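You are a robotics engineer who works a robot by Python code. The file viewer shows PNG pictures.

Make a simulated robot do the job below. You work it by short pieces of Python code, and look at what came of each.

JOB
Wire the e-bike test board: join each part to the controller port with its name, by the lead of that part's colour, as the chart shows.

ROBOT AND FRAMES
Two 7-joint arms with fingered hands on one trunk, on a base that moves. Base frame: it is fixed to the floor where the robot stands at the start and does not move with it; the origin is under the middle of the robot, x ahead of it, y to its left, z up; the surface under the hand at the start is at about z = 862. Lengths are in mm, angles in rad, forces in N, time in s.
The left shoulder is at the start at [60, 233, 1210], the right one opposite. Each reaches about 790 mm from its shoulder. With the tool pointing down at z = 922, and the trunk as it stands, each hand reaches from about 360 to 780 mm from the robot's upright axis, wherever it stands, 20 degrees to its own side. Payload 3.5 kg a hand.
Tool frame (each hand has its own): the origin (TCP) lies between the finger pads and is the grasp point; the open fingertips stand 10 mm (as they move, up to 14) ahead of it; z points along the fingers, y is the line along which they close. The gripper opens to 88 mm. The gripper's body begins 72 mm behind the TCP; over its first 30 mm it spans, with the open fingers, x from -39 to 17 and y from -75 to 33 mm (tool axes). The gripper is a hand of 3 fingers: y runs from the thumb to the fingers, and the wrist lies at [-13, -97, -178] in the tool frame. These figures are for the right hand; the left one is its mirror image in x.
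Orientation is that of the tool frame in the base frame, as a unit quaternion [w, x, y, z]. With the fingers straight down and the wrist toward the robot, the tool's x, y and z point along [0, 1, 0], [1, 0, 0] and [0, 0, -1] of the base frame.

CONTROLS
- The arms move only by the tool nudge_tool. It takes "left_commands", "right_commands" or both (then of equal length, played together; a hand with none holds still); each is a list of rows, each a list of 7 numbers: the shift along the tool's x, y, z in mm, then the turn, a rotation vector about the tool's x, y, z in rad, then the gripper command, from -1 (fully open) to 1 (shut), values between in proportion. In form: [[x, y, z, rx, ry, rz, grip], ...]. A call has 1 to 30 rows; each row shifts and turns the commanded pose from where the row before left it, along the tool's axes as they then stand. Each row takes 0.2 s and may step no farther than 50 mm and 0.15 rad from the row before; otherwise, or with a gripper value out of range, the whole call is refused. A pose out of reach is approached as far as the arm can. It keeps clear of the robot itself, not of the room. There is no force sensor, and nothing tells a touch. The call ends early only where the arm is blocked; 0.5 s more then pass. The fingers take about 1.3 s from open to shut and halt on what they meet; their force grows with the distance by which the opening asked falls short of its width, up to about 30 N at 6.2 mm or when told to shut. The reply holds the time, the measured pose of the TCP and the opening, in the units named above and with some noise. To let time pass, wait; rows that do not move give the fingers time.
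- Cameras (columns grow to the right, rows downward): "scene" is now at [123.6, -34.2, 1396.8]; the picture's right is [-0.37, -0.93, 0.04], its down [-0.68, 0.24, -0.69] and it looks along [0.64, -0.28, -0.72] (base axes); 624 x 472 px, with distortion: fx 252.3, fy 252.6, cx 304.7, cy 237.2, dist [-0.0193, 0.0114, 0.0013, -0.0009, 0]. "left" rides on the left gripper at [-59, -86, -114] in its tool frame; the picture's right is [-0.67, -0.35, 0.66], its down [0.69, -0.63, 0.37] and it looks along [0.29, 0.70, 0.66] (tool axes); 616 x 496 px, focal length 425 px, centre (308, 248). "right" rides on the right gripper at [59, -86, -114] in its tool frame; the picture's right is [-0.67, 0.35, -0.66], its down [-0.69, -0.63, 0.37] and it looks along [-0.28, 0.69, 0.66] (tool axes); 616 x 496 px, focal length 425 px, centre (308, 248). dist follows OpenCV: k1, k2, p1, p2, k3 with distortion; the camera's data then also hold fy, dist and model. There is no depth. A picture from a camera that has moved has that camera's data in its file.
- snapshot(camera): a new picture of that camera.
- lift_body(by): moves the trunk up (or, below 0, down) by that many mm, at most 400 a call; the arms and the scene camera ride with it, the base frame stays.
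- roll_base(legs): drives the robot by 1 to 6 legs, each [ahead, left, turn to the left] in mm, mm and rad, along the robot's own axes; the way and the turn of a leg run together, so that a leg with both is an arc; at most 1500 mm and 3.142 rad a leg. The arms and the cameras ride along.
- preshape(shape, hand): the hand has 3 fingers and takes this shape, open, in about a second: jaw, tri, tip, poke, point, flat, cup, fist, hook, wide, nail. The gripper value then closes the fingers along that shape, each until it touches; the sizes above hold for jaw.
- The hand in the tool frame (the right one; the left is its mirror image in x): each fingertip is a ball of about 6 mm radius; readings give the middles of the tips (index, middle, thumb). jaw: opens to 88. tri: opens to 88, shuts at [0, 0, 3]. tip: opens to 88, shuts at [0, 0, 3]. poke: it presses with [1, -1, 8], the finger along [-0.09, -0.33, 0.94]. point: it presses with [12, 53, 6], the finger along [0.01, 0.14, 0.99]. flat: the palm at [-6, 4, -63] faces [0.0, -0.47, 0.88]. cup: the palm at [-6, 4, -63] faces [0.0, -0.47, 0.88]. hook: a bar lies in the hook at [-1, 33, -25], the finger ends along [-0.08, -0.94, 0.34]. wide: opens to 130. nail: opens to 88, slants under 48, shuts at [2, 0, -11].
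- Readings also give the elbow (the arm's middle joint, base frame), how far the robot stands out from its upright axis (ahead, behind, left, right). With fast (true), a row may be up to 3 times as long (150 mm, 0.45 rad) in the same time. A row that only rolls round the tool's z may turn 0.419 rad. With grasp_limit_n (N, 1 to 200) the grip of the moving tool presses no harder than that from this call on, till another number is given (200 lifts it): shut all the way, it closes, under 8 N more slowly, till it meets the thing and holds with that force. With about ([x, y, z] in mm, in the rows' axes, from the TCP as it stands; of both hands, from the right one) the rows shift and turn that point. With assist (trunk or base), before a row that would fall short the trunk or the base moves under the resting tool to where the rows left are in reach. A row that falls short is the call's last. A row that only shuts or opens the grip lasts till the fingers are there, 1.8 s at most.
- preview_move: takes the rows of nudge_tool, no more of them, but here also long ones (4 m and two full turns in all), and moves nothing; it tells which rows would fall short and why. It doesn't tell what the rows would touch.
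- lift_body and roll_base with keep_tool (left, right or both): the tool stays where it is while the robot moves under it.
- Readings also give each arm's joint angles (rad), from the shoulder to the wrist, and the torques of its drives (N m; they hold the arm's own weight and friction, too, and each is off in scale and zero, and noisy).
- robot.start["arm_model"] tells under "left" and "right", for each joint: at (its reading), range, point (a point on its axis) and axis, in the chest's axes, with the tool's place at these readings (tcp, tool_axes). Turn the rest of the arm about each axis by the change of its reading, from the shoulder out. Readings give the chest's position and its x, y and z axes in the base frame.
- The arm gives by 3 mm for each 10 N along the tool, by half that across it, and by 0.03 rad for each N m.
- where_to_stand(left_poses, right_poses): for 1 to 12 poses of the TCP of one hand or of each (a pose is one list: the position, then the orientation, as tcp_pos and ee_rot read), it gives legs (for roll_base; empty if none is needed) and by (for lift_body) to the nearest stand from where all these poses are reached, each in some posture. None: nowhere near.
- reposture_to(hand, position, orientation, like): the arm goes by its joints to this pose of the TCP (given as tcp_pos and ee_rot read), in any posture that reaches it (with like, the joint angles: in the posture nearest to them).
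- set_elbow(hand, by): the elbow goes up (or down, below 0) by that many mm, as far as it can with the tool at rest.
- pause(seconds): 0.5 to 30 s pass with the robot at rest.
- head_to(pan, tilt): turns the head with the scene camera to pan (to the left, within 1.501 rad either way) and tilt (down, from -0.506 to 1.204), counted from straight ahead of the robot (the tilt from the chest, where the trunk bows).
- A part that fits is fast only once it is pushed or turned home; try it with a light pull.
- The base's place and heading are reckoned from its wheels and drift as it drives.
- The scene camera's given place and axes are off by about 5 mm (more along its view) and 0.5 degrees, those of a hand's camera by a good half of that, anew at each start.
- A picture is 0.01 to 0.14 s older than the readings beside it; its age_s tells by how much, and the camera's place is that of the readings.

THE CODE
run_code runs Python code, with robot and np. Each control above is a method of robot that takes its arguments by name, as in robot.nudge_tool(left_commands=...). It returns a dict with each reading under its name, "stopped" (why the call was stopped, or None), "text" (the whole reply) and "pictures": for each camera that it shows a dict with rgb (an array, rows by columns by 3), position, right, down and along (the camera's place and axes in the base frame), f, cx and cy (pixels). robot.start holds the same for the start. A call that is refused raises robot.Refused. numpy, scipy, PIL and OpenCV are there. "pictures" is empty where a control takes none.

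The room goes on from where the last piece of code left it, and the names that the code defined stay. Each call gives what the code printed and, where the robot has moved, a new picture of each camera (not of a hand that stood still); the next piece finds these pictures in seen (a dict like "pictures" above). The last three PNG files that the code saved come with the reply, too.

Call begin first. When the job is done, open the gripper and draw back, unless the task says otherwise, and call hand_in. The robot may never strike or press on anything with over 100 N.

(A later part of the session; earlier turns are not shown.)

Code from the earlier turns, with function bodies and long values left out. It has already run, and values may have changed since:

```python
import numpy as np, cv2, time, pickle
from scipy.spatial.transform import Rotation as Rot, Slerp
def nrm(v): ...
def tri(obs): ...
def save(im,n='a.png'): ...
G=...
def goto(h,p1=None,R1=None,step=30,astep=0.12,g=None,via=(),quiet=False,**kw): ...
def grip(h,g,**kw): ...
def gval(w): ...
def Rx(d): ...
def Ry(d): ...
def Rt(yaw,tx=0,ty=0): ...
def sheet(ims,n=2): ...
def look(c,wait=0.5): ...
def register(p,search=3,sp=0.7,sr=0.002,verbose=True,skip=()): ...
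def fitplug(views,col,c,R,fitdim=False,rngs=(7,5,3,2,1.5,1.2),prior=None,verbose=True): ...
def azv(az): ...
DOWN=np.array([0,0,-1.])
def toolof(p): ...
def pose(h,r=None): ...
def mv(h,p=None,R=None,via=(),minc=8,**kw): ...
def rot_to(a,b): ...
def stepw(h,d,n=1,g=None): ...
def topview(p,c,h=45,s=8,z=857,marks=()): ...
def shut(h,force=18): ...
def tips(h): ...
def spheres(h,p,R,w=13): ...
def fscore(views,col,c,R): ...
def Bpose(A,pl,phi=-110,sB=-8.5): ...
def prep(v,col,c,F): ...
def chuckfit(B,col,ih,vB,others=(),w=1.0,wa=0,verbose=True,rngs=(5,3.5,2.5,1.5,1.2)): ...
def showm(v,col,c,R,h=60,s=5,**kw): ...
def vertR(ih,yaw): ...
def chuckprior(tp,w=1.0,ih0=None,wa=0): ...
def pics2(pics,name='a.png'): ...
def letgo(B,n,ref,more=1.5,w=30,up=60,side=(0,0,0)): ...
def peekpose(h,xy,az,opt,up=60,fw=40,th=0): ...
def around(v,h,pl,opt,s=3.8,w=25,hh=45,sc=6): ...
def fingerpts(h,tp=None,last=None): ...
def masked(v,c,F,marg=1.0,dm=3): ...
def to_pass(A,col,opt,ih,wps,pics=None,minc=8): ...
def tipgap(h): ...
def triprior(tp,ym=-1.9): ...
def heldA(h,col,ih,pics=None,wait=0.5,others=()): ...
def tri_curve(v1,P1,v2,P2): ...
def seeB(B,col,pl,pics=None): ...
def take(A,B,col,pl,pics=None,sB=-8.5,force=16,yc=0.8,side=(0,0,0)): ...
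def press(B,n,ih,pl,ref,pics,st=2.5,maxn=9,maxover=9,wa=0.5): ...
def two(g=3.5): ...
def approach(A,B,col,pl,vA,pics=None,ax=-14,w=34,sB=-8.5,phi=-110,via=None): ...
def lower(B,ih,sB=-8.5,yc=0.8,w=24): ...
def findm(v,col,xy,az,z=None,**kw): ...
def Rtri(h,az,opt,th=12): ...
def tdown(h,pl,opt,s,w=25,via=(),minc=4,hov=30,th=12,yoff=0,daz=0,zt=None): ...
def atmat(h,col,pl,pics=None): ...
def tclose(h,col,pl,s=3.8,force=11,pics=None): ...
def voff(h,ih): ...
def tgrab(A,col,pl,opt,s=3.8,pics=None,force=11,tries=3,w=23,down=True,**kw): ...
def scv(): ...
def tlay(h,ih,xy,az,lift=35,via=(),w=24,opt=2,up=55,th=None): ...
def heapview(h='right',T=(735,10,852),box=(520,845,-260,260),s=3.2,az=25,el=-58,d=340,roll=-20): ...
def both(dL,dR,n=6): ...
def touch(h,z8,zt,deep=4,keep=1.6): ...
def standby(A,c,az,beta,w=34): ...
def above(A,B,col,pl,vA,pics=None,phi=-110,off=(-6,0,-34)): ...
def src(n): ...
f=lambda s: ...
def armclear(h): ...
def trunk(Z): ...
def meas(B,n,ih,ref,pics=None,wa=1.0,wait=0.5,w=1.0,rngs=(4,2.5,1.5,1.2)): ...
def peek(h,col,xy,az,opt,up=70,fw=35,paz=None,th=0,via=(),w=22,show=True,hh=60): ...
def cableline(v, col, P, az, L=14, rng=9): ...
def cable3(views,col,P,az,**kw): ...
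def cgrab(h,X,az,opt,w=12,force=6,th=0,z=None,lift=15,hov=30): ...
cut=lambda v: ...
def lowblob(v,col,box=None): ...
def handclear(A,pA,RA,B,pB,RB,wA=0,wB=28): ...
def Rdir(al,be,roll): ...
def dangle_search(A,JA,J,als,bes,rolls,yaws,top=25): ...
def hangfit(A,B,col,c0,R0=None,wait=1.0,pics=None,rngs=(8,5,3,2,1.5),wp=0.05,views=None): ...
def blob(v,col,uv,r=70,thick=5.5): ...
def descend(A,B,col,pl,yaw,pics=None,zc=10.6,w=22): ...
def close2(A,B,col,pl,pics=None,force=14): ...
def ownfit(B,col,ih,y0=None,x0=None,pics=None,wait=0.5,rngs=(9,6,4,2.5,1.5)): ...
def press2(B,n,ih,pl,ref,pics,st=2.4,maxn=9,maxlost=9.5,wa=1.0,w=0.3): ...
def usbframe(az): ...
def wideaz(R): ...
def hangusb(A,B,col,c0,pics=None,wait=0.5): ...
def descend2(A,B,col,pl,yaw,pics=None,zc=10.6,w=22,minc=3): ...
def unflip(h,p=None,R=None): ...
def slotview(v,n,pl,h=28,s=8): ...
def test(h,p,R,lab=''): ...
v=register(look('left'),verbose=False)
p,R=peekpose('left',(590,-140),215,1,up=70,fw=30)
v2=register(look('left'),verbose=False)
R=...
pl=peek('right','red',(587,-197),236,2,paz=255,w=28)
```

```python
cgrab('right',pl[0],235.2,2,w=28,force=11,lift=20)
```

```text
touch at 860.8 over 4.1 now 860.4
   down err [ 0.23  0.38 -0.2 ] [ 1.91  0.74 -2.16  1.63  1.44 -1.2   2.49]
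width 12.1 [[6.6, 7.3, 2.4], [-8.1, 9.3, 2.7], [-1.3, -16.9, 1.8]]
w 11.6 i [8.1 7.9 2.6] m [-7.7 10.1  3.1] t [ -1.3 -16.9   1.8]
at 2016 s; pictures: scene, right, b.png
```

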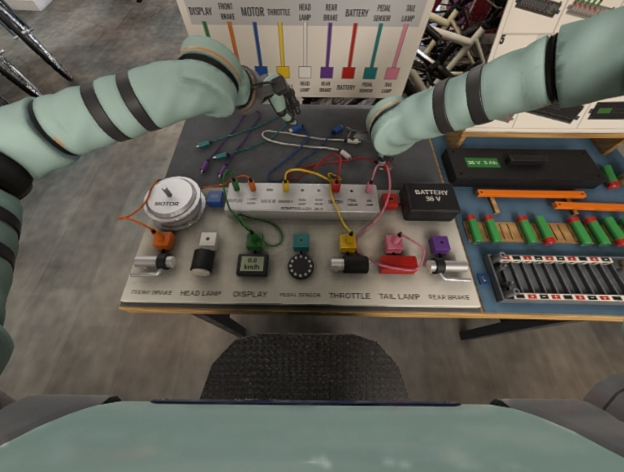

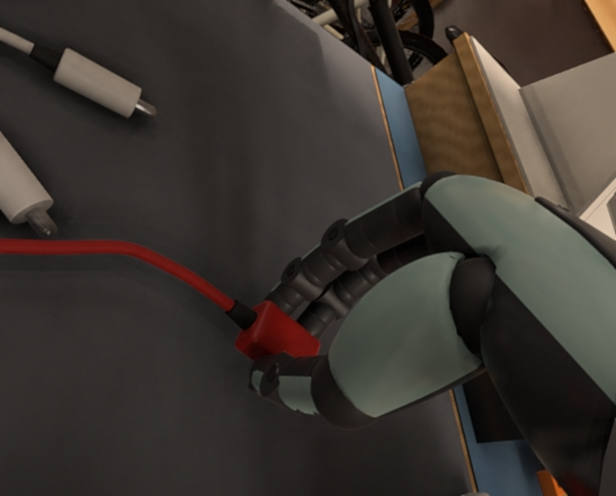

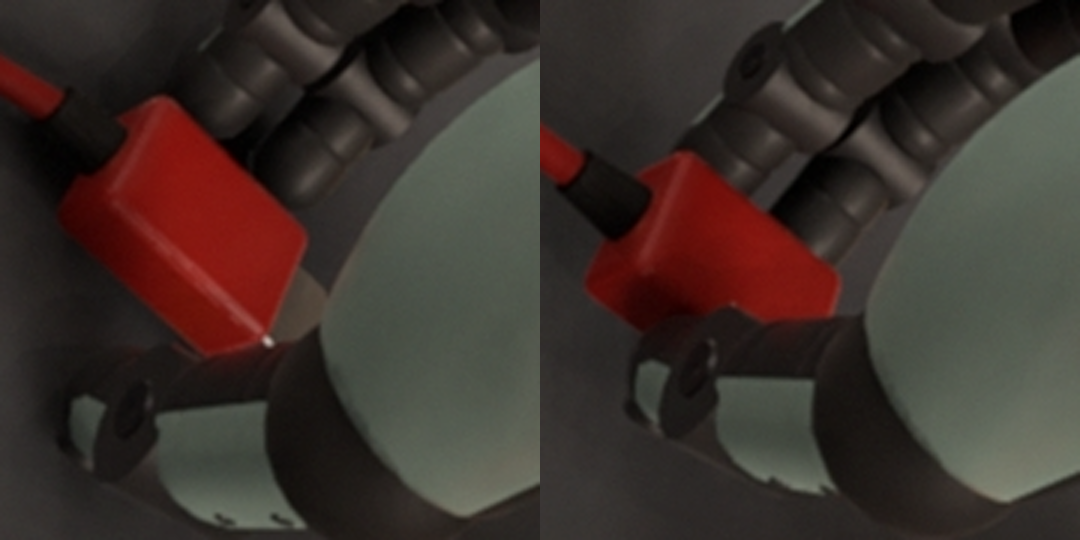

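```python
RR=Rtri('right',268,2,-30); J=np.array([575,-170,925.]); pR=J-RR[:,0]*22
mv('right',pR,RR,via=[(pose('right')[0]+[0,0,20],None)],step=12,astep=0.08); print(tips('right'))
RL=Rtri('left',266,1,30); pL=J+[5,70,45]; print(handclear('left',pL,RL,'right',pR,RR,wA=14,wB=20))
mv('left',pL,RL,minc=8)
vL=register(look('left',1.0),verbose=False); vR=register(look('right',0),verbose=False); print(pose('right')[0],pose('left')[0])
```

```text
right at [ 573.29 -189.    915.1 ] err [-1.04  0.04  1.1 ] ang 0.006 w 10.7
   q [ 1.66  1.23 -1.89  1.89  0.52 -0.51  2.34] clr (39.2, 'mtip', 'table')
w 10.7 i [8.1 7.9 2.6] m [-6.7  9.8  3. ] t [ -1.3 -17.3   3.1]
(np.float64(60.68598827192302), 'cam', 'cam')
left at [578.17 -96.88 969.3 ] err [-1.83  3.12 -0.7 ] ang 0.005 w 12.1
   q [ 1.42  0.52 -1.11  1.61  1.   -1.25  1.97] clr (59.2, 'cam', 'right_cam')
[ 573.2  -189.82  914.6 ] [577.93 -96.61 970.4 ]
at 2021 s; pictures: scene, right, left
```

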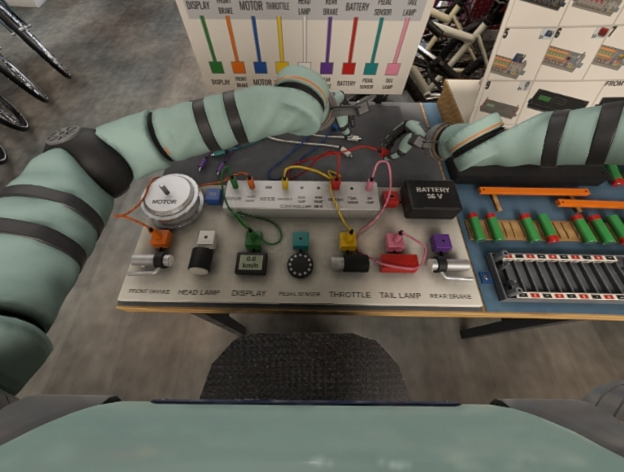

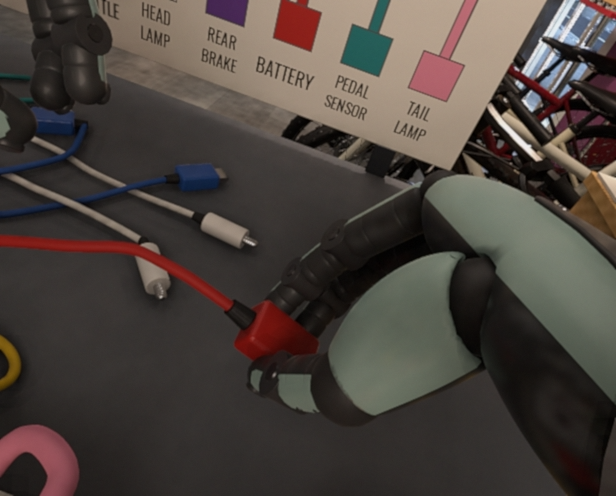

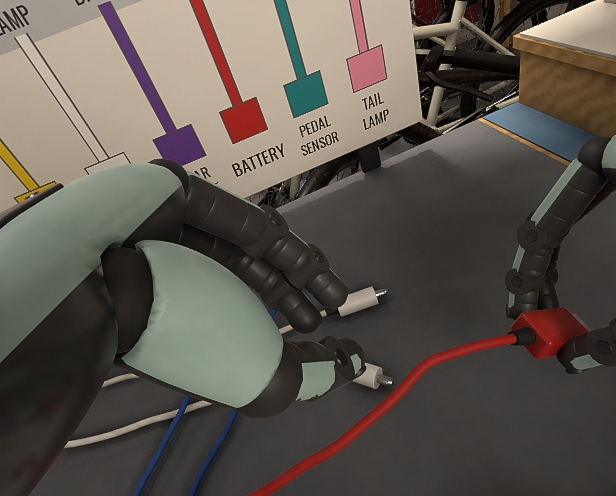

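```python
Jr,e=tri([(vR,np.array([231,307.])),(vL,np.array([516,339.]))]); K,e2=tri([(vR,np.array([140,250.])),(vL,np.array([427,361.]))]); print(Jr,e,K,e2)
print(vL['position'],vR['position'])
def curve(v,col,pts):
    return None
# epipolar matching along the cable
def match(v1,uv1,v2,poly2):
    best=None; P=np.array(poly2,float); s=np.linspace(0,len(P)-1,200); Q=np.c_[np.interp(s,range(len(P)),P[:,0]),np.interp(s,range(len(P)),P[:,1])]
    for q in Q:
        X,e=tri([(v1,np.array(uv1,float)),(v2,q)]); r=np.linalg.norm(e)
        if best is None or r<best[0]: best=(r,X,q)
    return best
poly=[(427,361),(395,398),(350,437),(300,468),(255,493)]
for uv in ((100,247),(70,246),(40,244),(5,241)): print(uv,match(vR,uv,vL,poly))
save(sheet([cv2.resize(vR['rgb'][200:350,0:300].astype(np.uint8),None,fx=3,fy=3),cv2.resize(vL['rgb'][320:470,280:580].astype(np.uint8),None,fx=3,fy=3)],1),'a.png')
```

```text
[ 571.13 -169.28  919.42] [array([ 1.5, -1.7]), array([0.4, 1.9])] [ 577.98 -131.13  923.16] [array([ 1.6, -1.6]), array([0.3, 1.9])]
[ 482.94  -90.26 1086.09] [ 472.78 -187.28 1036.12]
(100, 247) (np.float64(0.17320508075688776), array([ 574.2 , -117.45,  920.37]), array([403.84, 387.77]))
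(70, 246) (np.float64(0.17320508075688776), array([ 571.95, -107.36,  917.84]), array([385.73, 406.04]))
(40, 244) (np.float64(0.24494897427831783), array([570.67, -96.45, 914.63]), array([364.92, 424.07]))
(5, 241) (np.float64(0.1), array([570.35, -82.44, 909.8 ]), array([337.44, 444.79]))
at 2021 s; pictures: a.png
```

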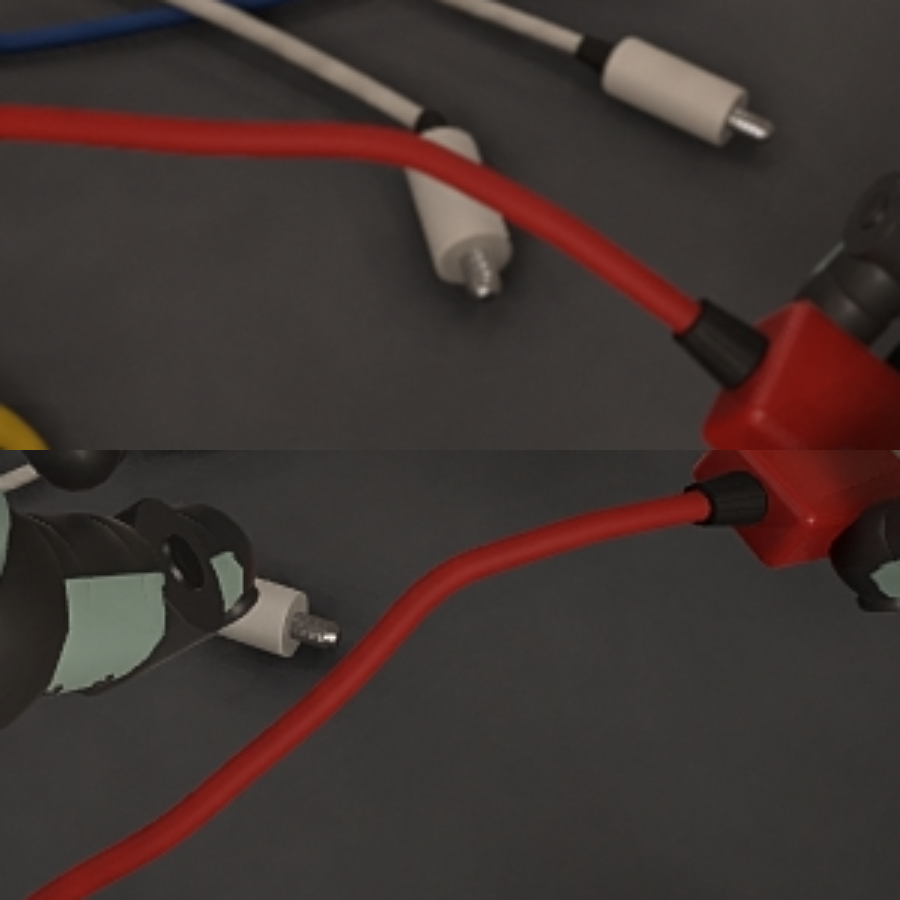

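```python
X=np.array([574.2,-117.5,920.4])
for az,th in ((282,20),(282,25),(278,25),(284,15)):
    RL=Rtri('left',az,1,th); pL=X-RL@[0,-0.5,2.0]; print(az,th,handclear('left',pL,RL,'right',*pose('right'),wA=16,wB=12)); test('left',pL,RL)
RL=Rtri('left',282,1,22); pL=X-RL@[0,-0.5,2.0]
grip('left',gval(18)); mv('left',pL-RL[:,2]*22,RL,minc=5); goto('left',pL,RL,step=6)
vL=register(look('left',1.0),verbose=False); vR=register(look('right',0),verbose=False); print(tips('left'),toolof(vL)[0],pose('left')[0])
```

```text
282 20 (np.float64(-19.24430783320466), 'cam', 'cam')
 left [ 574. -117.  922.] (0.0, array([ 1.46,  0.28, -1.2 ,  1.42,  1.01, -1.61,  2.29]), [(56.8, 'tmcp', 'rel_c_pink')])
282 25 (np.float64(-11.343821952893876), 'cam', 'cam')
 left [ 574. -117.  922.] (0.0, array([ 1.4 ,  0.31, -1.17,  1.47,  0.91, -1.57,  2.32]), [(52.2, 'flange', 'rel_c_red')])
278 25 (np.float64(-4.3604993296151875), 'cam', 'cam')
 left [ 574. -117.  922.] (0.0, array([ 1.4 ,  0.33, -1.17,  1.49,  0.91, -1.49,  2.24]), [(52.4, 'flange', 'rel_c_red')])
284 15 (np.float64(-25.459007096520537), 'cam', 'cam')
 left [ 574. -117.  922.] (0.0, array([ 1.52,  0.24, -1.23,  1.34,  1.11, -1.69,  2.29]), [(56.9, 'tmcp', 'rel_c_pink')])
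Traceback (most recent call last):
  File "code329", line 5, in <module>
    grip('left',gval(18)); mv('left',pL-RL[:,2]*22,RL,minc=5); goto('left',pL,RL,step=6)
                           ~~^^^^^^^^^^^^^^^^^^^^^^^^^^^^^^^^
RuntimeError: clearance (-1.0, 'cam', 'right_cam')
at 2022 s; pictures: scene, left
```

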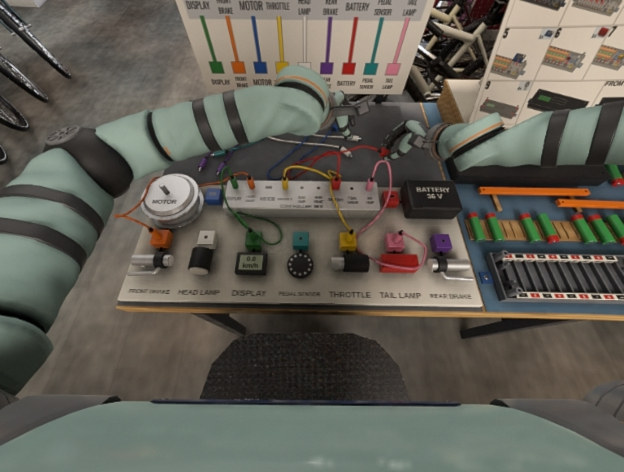

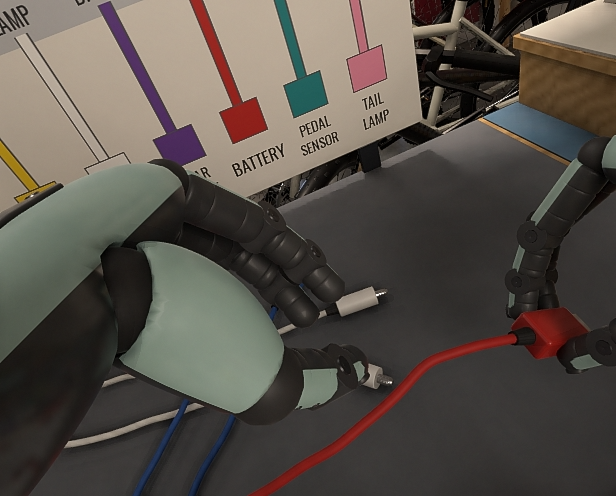

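```python
for az,th in ((270,25),(274,25),(274,20),(280,20)):
  for rx in (-35,-25,0,20):
    RL=Rtri('left',az,1,th)@Rx(rx); pL=X-RL@[0,-0.5,2.0]; c=handclear('left',pL,RL,'right',*pose('right'),wA=16,wB=12); print(az,th,rx,round(c[0]),c[1:],RL[:,2].round(2),end=' '); test('left',pL,RL)
```

```text
270 25 -35 36 ('cam', 'cam') [ 0.67 -0.32 -0.68]  left [ 573. -117.  922.] (np.float64(1.1), array([ 1.15,  0.2 , -1.2 ,  1.53,  0.11, -1.66,  2.43]), [(1.0, 'arm8', 'rel_s_green')])
270 25 -25 18 ('cam', 'cam') [ 0.53 -0.36 -0.77]  left [ 574. -117.  922.] (np.float64(0.52), array([ 1.23,  0.27, -1.2 ,  1.57,  0.35, -1.59,  2.37]), [(17.7, 'flange', 'rel_c_red')])
270 25 0 11 ('cam', 'cam') [ 0.12 -0.42 -0.9 ]  left [ 574. -117.  922.] (0.0, array([ 1.4 ,  0.38, -1.18,  1.49,  0.92, -1.32,  2.05]), [(54.4, 'flange', 'rel_c_red')])
270 25 20 46 ('itip', 'itip') [-0.23 -0.41 -0.88]  left [ 575. -117.  922.] (0.0, array([ 1.5 ,  0.37, -1.16,  1.23,  1.46, -1.22,  1.61]), [(57.9, 'mtip', 'table')])
274 25 -35 32 ('cam', 'cam') [ 0.69 -0.27 -0.68]  left [ 573. -117.  922.] (np.float64(1.26), array([ 1.15,  0.15, -1.19,  1.49,  0.12, -1.75,  2.48]), [(-4.0, 'arm8', 'rel_s_green')])
274 25 -25 11 ('cam', 'cam') [ 0.55 -0.32 -0.77]  left [ 574. -117.  922.] (np.float64(0.64), array([ 1.23,  0.23, -1.19,  1.54,  0.37, -1.69,  2.43]), [(19.2, 'flange', 'rel_c_red')])
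274 25 0 3 ('cam', 'cam') [ 0.15 -0.41 -0.9 ]  left [ 574. -117.  922.] (0.0, array([ 1.4 ,  0.36, -1.18,  1.49,  0.91, -1.41,  2.15]), [(53.1, 'flange', 'rel_c_red')])
274 25 20 42 ('cam', 'cam') [-0.2  -0.43 -0.88]  left [ 575. -117.  922.] (0.0, array([ 1.5 ,  0.36, -1.16,  1.25,  1.42, -1.26,  1.73]), [(57.9, 'mtip', 'table')])
274 20 -35 32 ('cam', 'cam') [ 0.67 -0.21 -0.71]  left [ 573. -117.  922.] (np.float64(0.96), array([ 1.21,  0.16, -1.23,  1.48,  0.22, -1.79,  2.44]), [(8.0, 'arm8', 'rel_s_green')])
274 20 -25 9 ('cam', 'cam') [ 0.53 -0.26 -0.81]  left [ 574. -117.  922.] (np.float64(0.34), array([ 1.29,  0.22, -1.23,  1.52,  0.46, -1.73,  2.4 ]), [(24.1, 'flange', 'rel_c_red')])
274 20 0 -7 ('cam', 'cam') [ 0.12 -0.33 -0.94]  left [ 574. -117.  922.] (0.0, array([ 1.46,  0.34, -1.2 ,  1.44,  1.  , -1.46,  2.11]), [(59.0, 'tmcp', 'plug_c_red')])
274 20 20 35 ('cam', 'cam') [-0.22 -0.35 -0.91]  left [ 575. -117.  922.] (0.0, array([ 1.55,  0.32, -1.18,  1.18,  1.48, -1.34,  1.71]), [(58.2, 'mtip', 'table')])
280 20 -35 29 ('cam', 'cam') [ 0.69 -0.14 -0.71]  left [ 573. -117.  922.] (np.float64(1.23), array([ 1.21,  0.08, -1.2 ,  1.4 ,  0.24, -1.91,  2.5 ]), [(6.7, 'arm8', 'rel_s_green')])
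280 20 -25 3 ('cam', 'cam') [ 0.55 -0.2  -0.81]  left [ 573. -117.  922.] (np.float64(0.62), array([ 1.29,  0.16, -1.21,  1.46,  0.49, -1.86,  2.48]), [(24.7, 'sens', 'rel_c_red')])
280 20 0 -17 ('cam', 'cam') [ 0.16 -0.32 -0.94]  left [ 574. -117.  922.] (0.0, array([ 1.46,  0.3 , -1.2 ,  1.43,  1.01, -1.58,  2.25]), [(57.5, 'tmcp', 'rel_c_pink')])
280 20 20 33 ('cam', 'cam') [-0.19 -0.37 -0.91]  left [ 575. -117.  922.] (0.0, array([ 1.54,  0.31, -1.18,  1.2 ,  1.44, -1.4 ,  1.87]), [(58.2, 'mtip', 'table')])
at 2022 s; pictures: none, as the robot has not moved
```

```python
RL=Rtri('left',277,1,22)@Rx(15); pL=X-RL@[0,-0.5,2.0]; print(handclear('left',pL,RL,'right',*pose('right'),wA=18,wB=12))
mv('left',pL-RL[:,2]*22,RL,minc=5); goto('left',pL,RL,step=6)
vL=register(look('left',1.0),verbose=False); vR=register(look('right',0),verbose=False); print(tips('left'),toolof(vL)[0],pose('left')[0])
```

```text
(np.float64(23.990646070281514), 'cam', 'cam')
left at [ 574.71 -108.93  941.5 ] err [-2.58 -0.73 -0.81] ang 0.009 w 18.0
   q [ 1.51  0.38 -1.13  1.35  1.35 -1.41  1.92] clr (41.5, 'cam', 'right_cam')
left at [ 576.33 -117.5   923.9 ] err [ 1.42 -0.8   1.74] ang 0.004 w 18.0
w 18.0 i [-7.  14.6  3. ] m [ 7.  15.2  3.6] t [  0.1 -15.2   1.9] [ 577.45 -117.32  923.35] [ 576.29 -117.2   924.1 ]
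at 2025 s; pictures: scene, left
```

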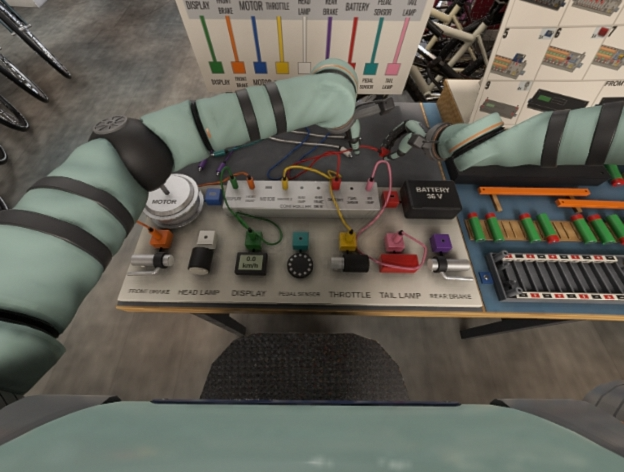

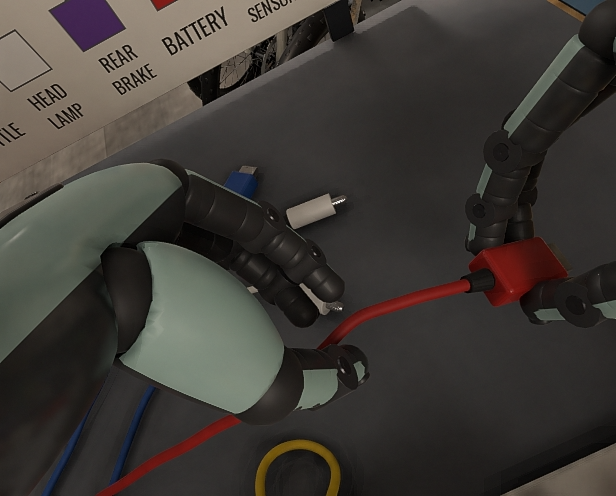

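```python
stepw('left',[-2,0,-2.8],2); shut('left',6); print(tips('left')); vL=look('left'); vR=look('right',0); save(vR['rgb'],'a.png')
```

```text
width 0.1 [[-7.6, -1.7, 3.8], [7.5, -1.6, 3.5], [-0.5, -4.5, 2.7]]
w 0.1 i [-7.6 -1.7  3.8] m [ 7.5 -1.6  3.5] t [-0.5 -4.5  2.7]
at 2028 s; pictures: scene, left, a.png
```

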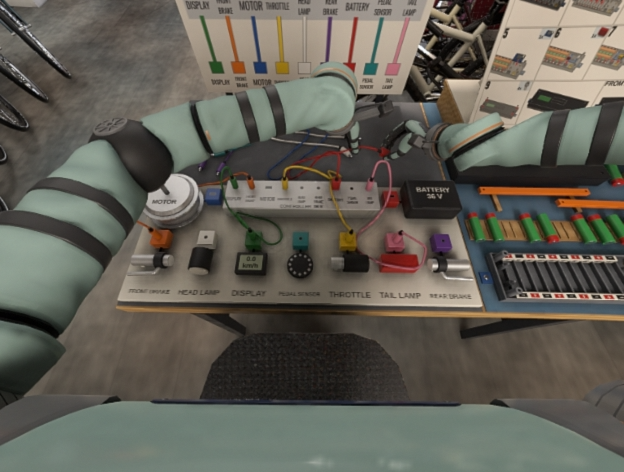

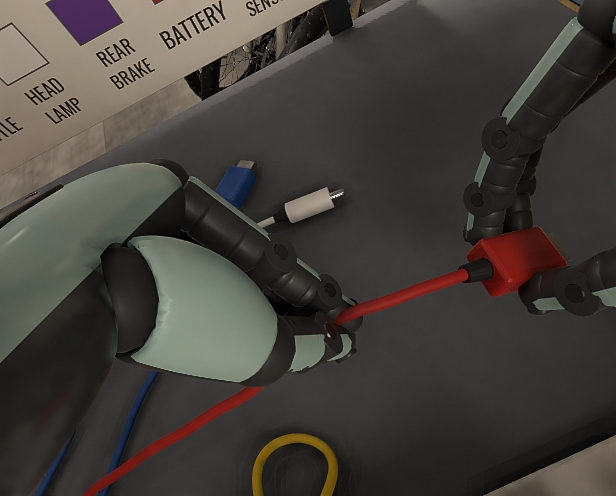

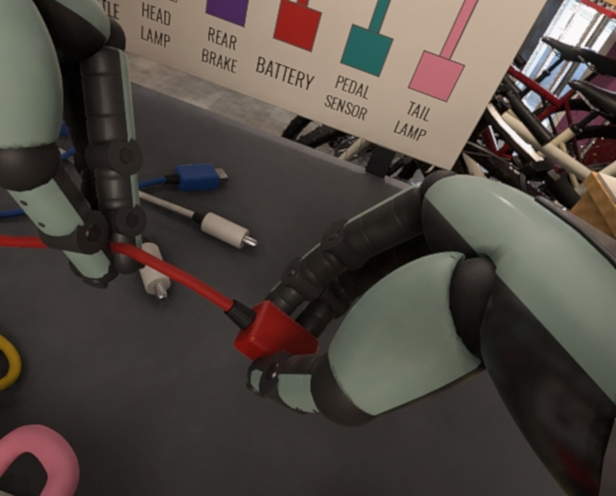

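```python
grip('right',gval(30)); p,R=pose('right'); goto('right',p-R[:,2]*20+[0,-25,10],R,step=8)
vL=look('left',1.0); vR=look('right',0); print(tips('left'))
```

```text
right at [ 568.4  -224.83  940.7 ] err [-1.78 -0.27 -1.1 ] ang 0.002 w 27.3
w 0.1 i [-7.6 -1.7  3.8] m [ 7.5 -1.6  3.5] t [ 0.6 -4.2  3.5]
at 2032 s; pictures: scene, right
```

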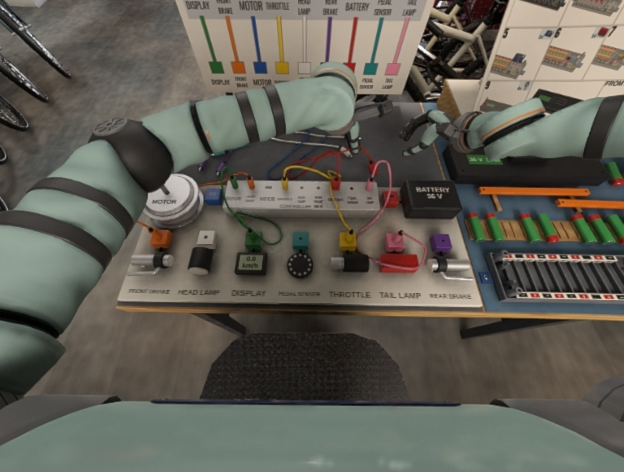

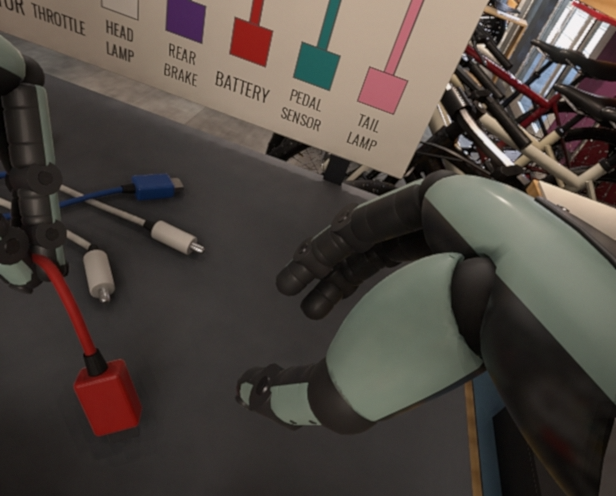

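```python
mv('right',[540,-300,1050],Rt(8),quiet=True)
p,R=pose('left'); goto('left',p+[0,0,50],R,step=10,quiet=True)
trunk(1175)
mv('left',[570,-100,1010],Rdir(-75,45,-40),step=12,astep=0.07)
grip('right',gval(33))
Jg=pose('left')[0]+[-10,-45,-25]
mv('right',Jg+[-12,-45,45],Rt(8),minc=5)
vA=register(look('left',1.5),verbose=False); vB=register(look('right',0),verbose=False)
```

```text
trunk [   5.  -13. 1174.] (155.1, 'arm11', 'rel_c_yellow') (171.5, 'arm13', 'stand')
left at [ 570.03 -100.17 1013.7 ] err [ 0.03 -0.17  3.7 ] ang 0.006 w 0.1
   q [ 1.2   0.6  -1.09  1.6   0.57 -0.43  1.39] clr (88.2, 'flange', 'rel_c_yellow')
right at [ 546.3  -191.62 1035.2 ] err [-1.64 -1.34  1.7 ] ang 0.005 w 29.4
   q [ 2.18  1.12 -2.15  1.91  1.49 -0.79  1.48] clr (58.3, 'itip', 'left_itip')
at 2044 s; pictures: scene, right, left
```

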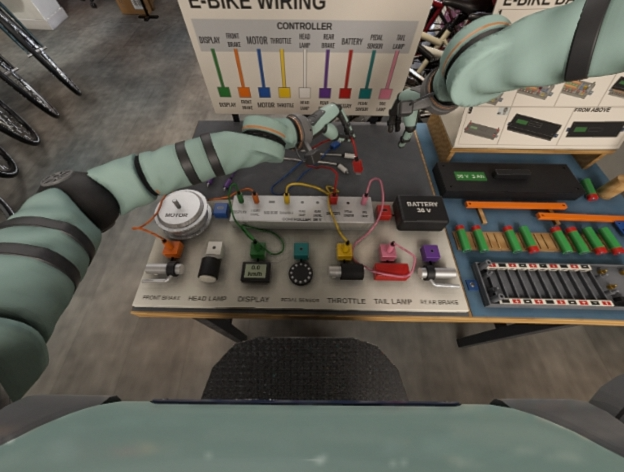

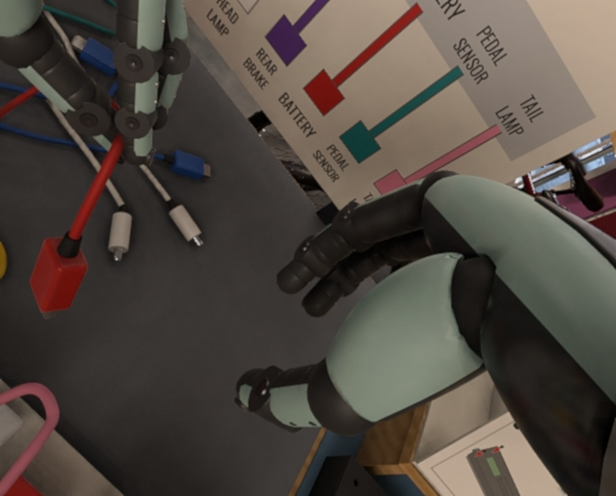

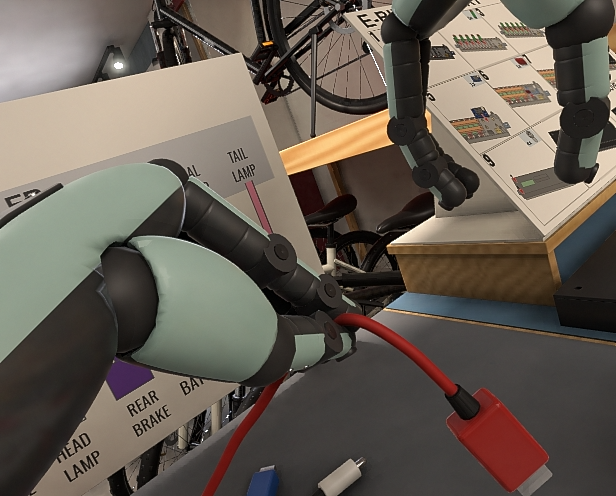

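```python
J,e=tri([(vB,np.array([74,236.])),(vA,np.array([453,390.]))]); C,e2=tri([(vB,np.array([58,276.])),(vA,np.array([497,440.]))]); print(J,e,C,e2,pose('left')[0])
pics=[]; ih,pl=hangusb('left','right','red',C,pics); save(sheet(pics),'a.png')
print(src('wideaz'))
```

```text
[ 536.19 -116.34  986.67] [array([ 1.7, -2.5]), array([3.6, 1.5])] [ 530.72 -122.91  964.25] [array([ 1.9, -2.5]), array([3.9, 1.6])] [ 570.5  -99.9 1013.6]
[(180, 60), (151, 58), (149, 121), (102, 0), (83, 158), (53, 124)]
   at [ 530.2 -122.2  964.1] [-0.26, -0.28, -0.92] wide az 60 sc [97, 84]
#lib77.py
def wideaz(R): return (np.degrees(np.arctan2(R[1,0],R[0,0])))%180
at 2044 s; pictures: scene, a.png
```

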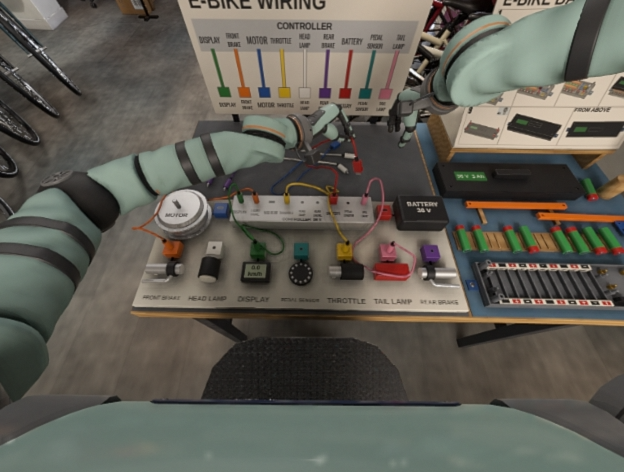

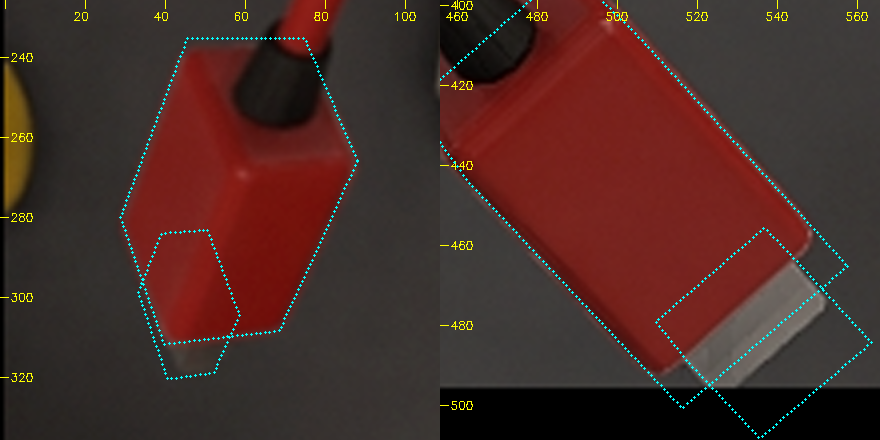

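```python
A,B,col='left','right','red'
for yaw in (-45,-30,-15,0):
  for f in (0,0.5,1):
    Q=Rot.from_rotvec(Rot.from_matrix(rot_to(DOWN,pl[1][:,2])).as_rotvec()*f).as_matrix(); RB=Q@Rt(yaw); pB=pl[0]-RB@[0,0.3,9.5]
    c=min(handclear(A,*pose(A),B,pB-RB[:,2]*d,RB) for d in(0,20)); print(yaw,f,round(c[0],1),c[1:],end=' '); test(B,pB,RB)
```

```text
-45 0 -23.8 ('flange', 'cam')  right [ 530. -122.  974.] (np.float64(1.01), array([ 2.  ,  0.66, -1.95,  1.7 ,  1.84, -1.62,  2.74]), [(53.5, 'ttip', 'rel_c_pink')])
-45 0.5 -41.1 ('flange', 'cam')  right [ 531. -121.  973.] (np.float64(0.58), array([ 2.  ,  0.54, -1.97,  1.52,  2.04, -1.76,  2.6 ]), [(54.4, 'ttip', 'rel_c_pink')])
-45 1 -35.6 ('flange', 'cam')  right [ 532. -119.  973.] (np.float64(0.28), array([ 1.96,  0.43, -1.96,  1.31,  2.21, -1.96,  2.49]), [(55.2, 'ttip', 'rel_c_pink')])
-30 0 -8.8 ('flange', 'cam')  right [ 530. -122.  974.] (np.float64(0.37), array([ 1.94,  0.76, -1.89,  1.8 ,  1.64, -1.52,  2.53]), [(51.1, 'ttip', 'rel_c_pink')])
-30 0.5 -35.0 ('flange', 'cam')  right [ 531. -121.  973.] (0.0, array([ 1.97,  0.64, -1.92,  1.63,  1.86, -1.63,  2.36]), [(52.5, 'ttip', 'rel_c_pink')])
-30 1 -58.2 ('flange', 'cam')  right [ 532. -119.  973.] (0.0, array([ 1.96,  0.52, -1.93,  1.44,  2.05, -1.78,  2.23]), [(53.7, 'ttip', 'rel_c_pink')])
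-15 0 -15.8 ('cam', 'cam')  right [ 530. -122.  974.] (0.0, array([ 1.93,  0.84, -1.9 ,  1.87,  1.47, -1.34,  2.27]), [(49.1, 'ttip', 'rel_c_pink')])
-15 0.5 -8.9 ('itip', 'ipip')  right [ 531. -121.  973.] (0.0, array([ 1.97,  0.73, -1.92,  1.71,  1.72, -1.43,  2.09]), [(50.8, 'ttip', 'rel_c_pink')])
-15 1 -34.1 ('flange', 'cam')  right [ 532. -119.  973.] (0.0, array([ 1.97,  0.61, -1.93,  1.53,  1.94, -1.58,  1.94]), [(52.5, 'ttip', 'rel_c_pink')])
0 0 -3.7 ('cam', 'cam')  right [ 530. -122.  974.] (0.0, array([ 1.94,  0.91, -1.94,  1.9 ,  1.33, -1.1 ,  1.98]), [(47.6, 'ttip', 'rel_c_pink')])
0 0.5 -13.5 ('cam', 'cam')  right [ 531. -121.  973.] (0.0, array([ 1.99,  0.8 , -1.96,  1.75,  1.64, -1.2 ,  1.78]), [(49.7, 'ttip', 'rel_c_pink')])
0 1 -9.4 ('mpip', 'imcp')  right [ 532. -120.  973.] (0.0, array([ 1.95,  0.69, -1.9 ,  1.58,  1.88, -1.41,  1.63]), [(51.8, 'ttip', 'rel_c_pink')])
at 2044 s; pictures: none, as the robot has not moved
```

```python
for az,th,rx in ((268,42,0),(268,42,-15),(268,42,15),(280,42,-20),(255,42,0),(268,52,0)):
    RA=Rtri('left',az,1,th)@Rx(rx); pA=np.array([570,-100,1010.]); C=pA+azv(az)*45+[0,0,-45]
    print(az,th,rx,[round(min(handclear(A,pA,RA,B,C+[0,0,9.5+d],Rt(y))[0] for d in (0,25))) for y in (-30,-15,0,15,30)],end=' '); test(A,pA,RA)
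```

```text
268 42 0 [-26, -16, -29, -11, 9]  left [ 570. -100. 1010.] (0.0, array([ 1.18,  0.45, -0.94,  1.63,  0.79, -1.15,  1.98]), [(96.8, 'arm3', 'rel_s_orange')])
268 42 -15 [-12, -13, -8, -18, 2]  left [ 570. -100. 1010.] (np.float64(0.44), array([ 0.99,  0.28, -0.83,  1.69,  0.36, -1.32,  2.07]), [(56.7, 'arm3', 'rel_s_orange')])
268 42 15 [-22, -21, -8, 14, 8]  left [ 570. -100. 1010.] (np.float64(0.02), array([ 1.43,  0.57, -1.19,  1.46,  1.3 , -0.86,  1.72]), [(102.1, 'ttip', 'rel_c_red')])
280 42 -20 [-5, -7, -8, -4, -14]  left [ 570. -100. 1010.] (np.float64(1.15), array([ 0.93,  0.09, -0.8 ,  1.64,  0.1 , -1.58,  2.25]), [(34.5, 'arm8', 'rel_s_green')])
255 42 0 [-18, -30, -14, 9, 3]  left [ 570. -100. 1010.] (0.0, array([ 1.33,  0.57, -1.13,  1.54,  1.02, -0.78,  1.7 ]), [(99.9, 'tdip', 'rel_c_red')])
268 52 0 [-9, -10, -15, 7, 9]  left [ 570. -100. 1010.] (0.0, array([ 1.05,  0.42, -0.85,  1.65,  0.65, -1.02,  1.99]), [(67.4, 'arm5', 'rel_s_orange')])
at 2044 s; pictures: none, as the robot has not moved
```

```python
mv(B,[545,-215,1035],Rt(10),quiet=True)
mv(A,[570,-100,1010],Rtri('left',264,1,48)@Rx(10),step=10,astep=0.06)
vA=register(look('left',1.5),verbose=False); vB=register(look('right',0),verbose=False)
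```

```text
left at [ 569.31 -100.87 1008.7 ] err [-0.69 -0.87 -1.3 ] ang 0.005 w 0.1
   q [ 1.32  0.58 -1.1   1.54  1.11 -0.79  1.75] clr (86.7, 'cam', 'right_cam')
at 2050 s; pictures: scene, right, left
```

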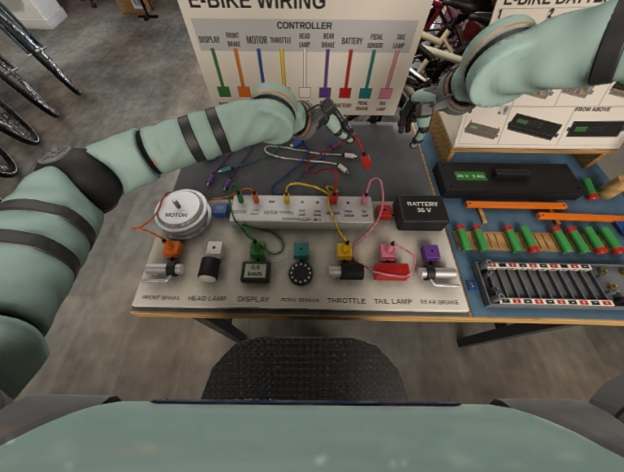

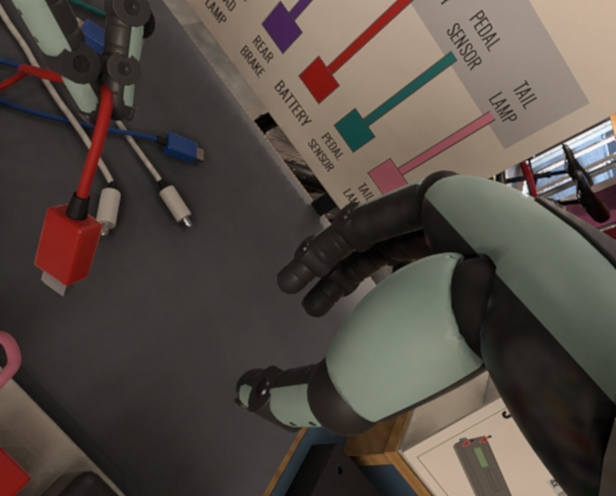

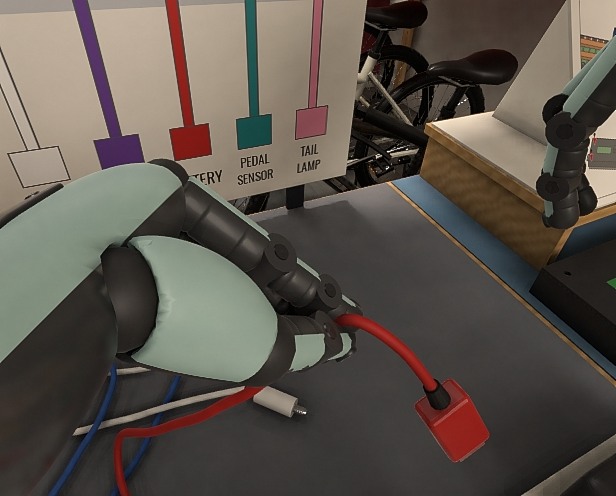

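```python
J,e=tri([(vB,np.array([81,196.])),(vA,np.array([432,386.]))]); C,e2=tri([(vB,np.array([67,246.])),(vA,np.array([453,422.]))]); print(J,e,C,e2,pose('left')[0])
pics=[]; ih,pl=hangusb('left','right','red',C,pics); save(sheet(pics),'a.png')
def scan(A,B,pl,yaws,fs=(0,0.5,1)):
  for yaw in yaws:
    o=[]
    for f in fs:
        Q=Rot.from_rotvec(Rot.from_matrix(rot_to(DOWN,pl[1][:,2])).as_rotvec()*f).as_matrix(); RB=Q@Rt(yaw); pB=pl[0]-RB@[0,0.3,9.5]
        c=min(handclear(A,*pose(A),B,pB-RB[:,2]*d,RB) for d in(0,20)); o.append((round(c[0]),)+c[1:])
    print(yaw,o)
scan(A,B,pl,(-45,-30,-15,0,15,30,45,60))
```

```text
[ 538.68 -128.63  997.02] [array([ 1.8, -0.7]), array([0.6, 2. ])] [ 531.21 -138.56  977.1 ] [array([ 1.6, -0.6]), array([0.5, 1.7])] [ 569.31 -100.87 1008.6 ]
[(125, 92), (94, 2), (80, 171), (63, 37), (48, 36), (45, 126)]
   at [ 531.9 -137.9  975.9] [-0.22, -0.34, -0.91] wide az 92 sc [84, 41]
-45 [(-25, 'cam', 'wrist'), (-55, 'cam', 'wrist'), (-43, 'flange', 'cam')]
-30 [(-35, 'cam', 'cam'), (-37, 'cam', 'wrist'), (-60, 'flange', 'cam')]
-15 [(-23, 'cam', 'cam'), (-22, 'cam', 'cam'), (-44, 'cam', 'wrist')]
0 [(5, 'cam', 'cam'), (-20, 'cam', 'cam'), (-21, 'cam', 'wrist')]
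15 [(7, 'itip', 'ipip'), (-1, 'ttip', 'ipip'), (-25, 'cam', 'cam')]
30 [(5, 'ttip', 'ipip'), (-4, 'ttip', 'ipip'), (-7, 'cam', 'cam')]
45 [(7, 'ttip', 'ipip'), (-1, 'ttip', 'ipip'), (-9, 'tdip', 'ipip')]
60 [(5, 'ttip', 'mpip'), (-4, 'ttip', 'mpip'), (-12, 'tdip', 'ipip')]
at 2051 s; pictures: scene, a.png
```

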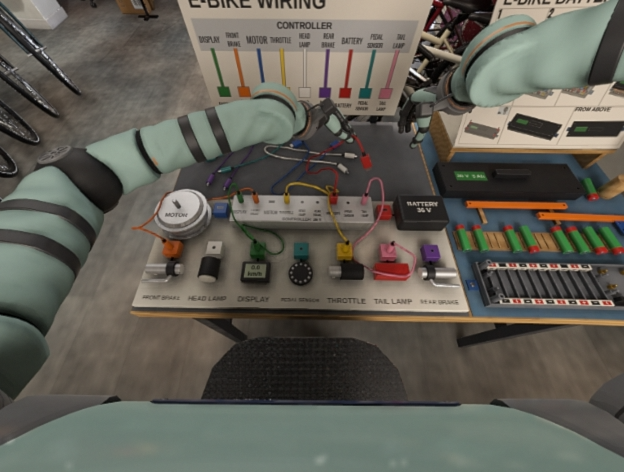

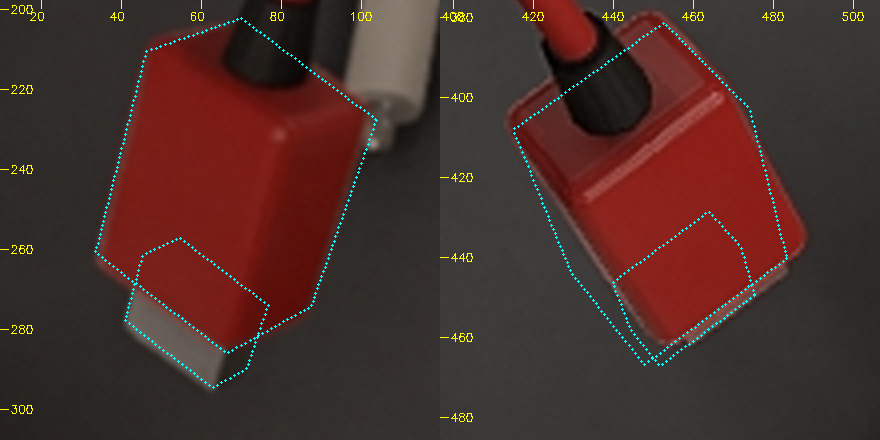

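```python
ax=nrm(C-J); print(ax, np.linalg.norm(C-J))
pA=pose(A)[0]
stub=np.array([J+(pA+[0,3,6]-J)*t+[0,0,14*t*(1-t)*2] for t in np.linspace(0,1,8)])
out=[]
for yaw in range(-20,41,10):
  for rx in (-15,0,10,20):
    for ry in (-25,-15,0,10):
        RB=Rt(yaw)@Rx(rx)@Ry(ry); g=C-ax*6.5; pB=g-RB@[0,0.3,3]
        c=min(handclear(A,*pose(A),B,pB-RB[:,2]*d,RB,wB=26) for d in(0,20)); X_,r_,n_=spheres(B,pB,RB,26); cs=(np.linalg.norm(X_[:,None]-stub[None],axis=2)-r_[:,None]-2.3).min()
        a=RB.T@ax; out.append((round(min(c[0],12)+min(cs,3)*2-abs(a[0])*15-abs(a[1])*15-abs(yaw-2)*0.15,1),yaw,rx,ry,round(c[0]),round(cs,1),a.round(2).tolist()))
out.sort(reverse=True)
for o in out[:14]: print(o)
```

```text
[-0.32 -0.42 -0.85] 23.476843820277566
(np.float64(4.5), 0, 0, 10, 13, np.float64(6.1), [-0.56, -0.32, 0.76])
(np.float64(4.0), 0, 20, 10, 7, np.float64(13.5), [-0.57, -0.01, 0.82])
(np.float64(2.0), 0, 10, 10, 7, np.float64(9.8), [-0.57, -0.17, 0.8])
(np.float64(1.9), -10, -15, 0, 17, np.float64(2.7), [-0.47, -0.45, 0.76])
(np.float64(1.6), -20, -15, 0, 13, np.float64(5.4), [-0.51, -0.37, 0.78])
(np.float64(1.2), 10, 20, 10, 5, np.float64(11.7), [-0.52, -0.07, 0.85])
(np.float64(1.1), 10, 0, 10, 10, np.float64(3.8), [-0.5, -0.39, 0.77])
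(np.float64(0.5), -10, -15, 10, 21, np.float64(3.8), [-0.6, -0.45, 0.66])
(np.float64(-0.3), -20, -15, 10, 17, np.float64(6.4), [-0.63, -0.37, 0.68])
(np.float64(-0.5), 10, 10, 10, 6, np.float64(7.7), [-0.51, -0.23, 0.83])
(np.float64(-2.1), 0, -15, 10, 18, np.float64(1.1), [-0.54, -0.53, 0.65])
(np.float64(-2.2), 0, -15, 0, 16, np.float64(0.2), [-0.42, -0.53, 0.74])
(np.float64(-2.6), 0, 0, 0, 3, np.float64(5.7), [-0.42, -0.32, 0.85])
(np.float64(-2.7), 10, 10, 0, 1, np.float64(3.8), [-0.36, -0.23, 0.9])
at 2051 s; pictures: none, as the robot has not moved
```

```python
RB=Rt(3)@Ry(4); 
def gpt(pl,s=6.5): return pl[0]-pl[1][:,2]*s
R0=pl[1].copy(); R0=rot_to(R0[:,2],ax)@R0; pl=(C.copy(),R0)
pB=gpt(pl)-RB@[0,0.3,3]; grip(B,gval(30))
mv(B,pB-RB[:,2]*26,RB,step=10,minc=3,via=[(pB-RB[:,2]*30+[-5,-30,0],RB)])
def hangfit2(A,B,col,c0,R0,wait=1.0,pics=None,rngs=(8,5,3,2,1.5),wp=0.05,wz=3):
    vB=register(look(B,wait),verbose=False); vA=register(look(A,0),verbose=False); tb=toolof(vB); F=[fingerpts(B,tb),fingerpts(A,toolof(vA))]
    V=[prep(x,col,c0,F) for x in(vB,vA)]; z0=R0[:,2].copy()
    q=fitplug(V,col,c0,R0,prior=lambda c,R:np.r_[(c-c0)*wp,(R[:,2]-z0)*wz],verbose=False,rngs=rngs); ih=(tb[1].T@(q[0]-tb[0]),tb[1].T@q[1])
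    print('   at',q[0].round(1),q[1][:,2].round(2).tolist(),'wide %.0f'%wideaz(q[1]),'in B',ih[0].round(1),ih[1][:,2].round(2).tolist(),'gpt',gpt(ih).round(1),'sc',[round(fscore([x],col,*q)) for x in V])
    if pics is not None: pics+=[showm(x,col,*q,h=55,s=3) for x in V]
    G.V=V
    return ih,q
pics=[]; ih,pl=hangfit2(A,B,col,*pl,pics=pics); save(sheet(pics),'a.png')
```

```text
right at [ 533.79 -136.08 1011.6 ] err [0.7  1.77 0.06] ang 0.005 w 28.0
   q [ 2.13  0.99 -2.09  1.94  1.39 -0.86  1.83] clr (15.0, 'cam', 'left_cam')
   at [ 533.9 -139.5  973.9] [-0.29, -0.42, -0.86] wide 90 in B [-4.5 -0.6 37.4] [-0.47, -0.31, 0.83] gpt [-1.5  1.4 32. ] sc [64, 113]
at 2055 s; pictures: scene, right, a.png
```

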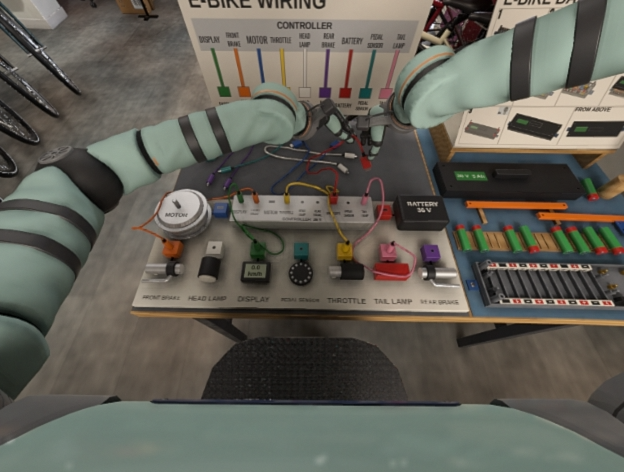

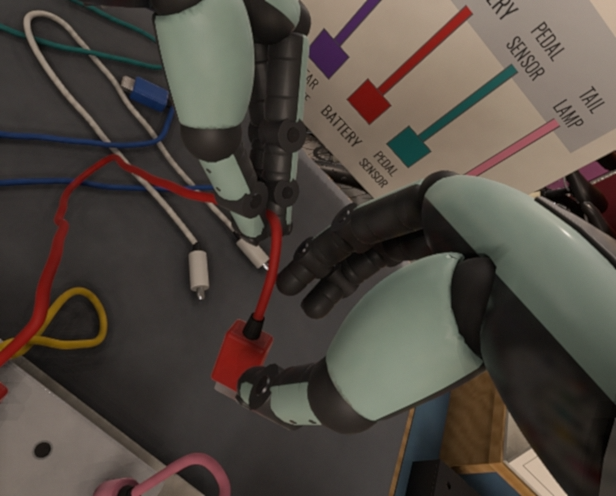

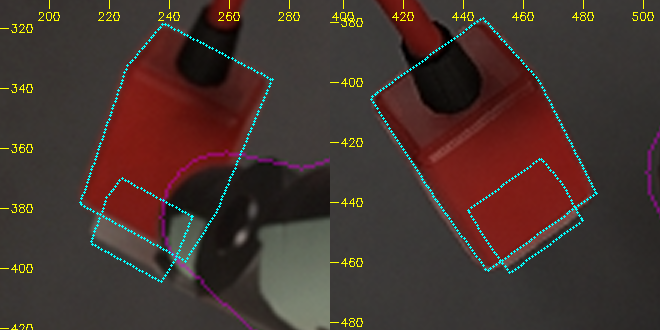

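```python
d=gpt(ih)-[0,0.3,3]; print(handclear(A,*pose(A),B,pose(B)[0]+pose(B)[1]@d,pose(B)[1]))
stepw(B,pose(B)[1]@d,6); pics=[]
ih,pl=hangfit2(A,B,col,*pl,pics=pics,wp=0.2,rngs=(6,4,2.5,1.5)); save(sheet(pics),'a.png'); save(look(A,0)['rgb'],'b.png')
```

```text
(np.float64(6.38419186916823), 'itip', 'ipip')
   at [ 534.4 -139.3  973.2] [-0.29, -0.42, -0.86] wide 91 in B [-3.2 -2.2 10.3] [-0.46, -0.31, 0.83] gpt [-0.2 -0.1  4.9] sc [85, 109]
at 2057 s; pictures: scene, right, a.png, b.png
```

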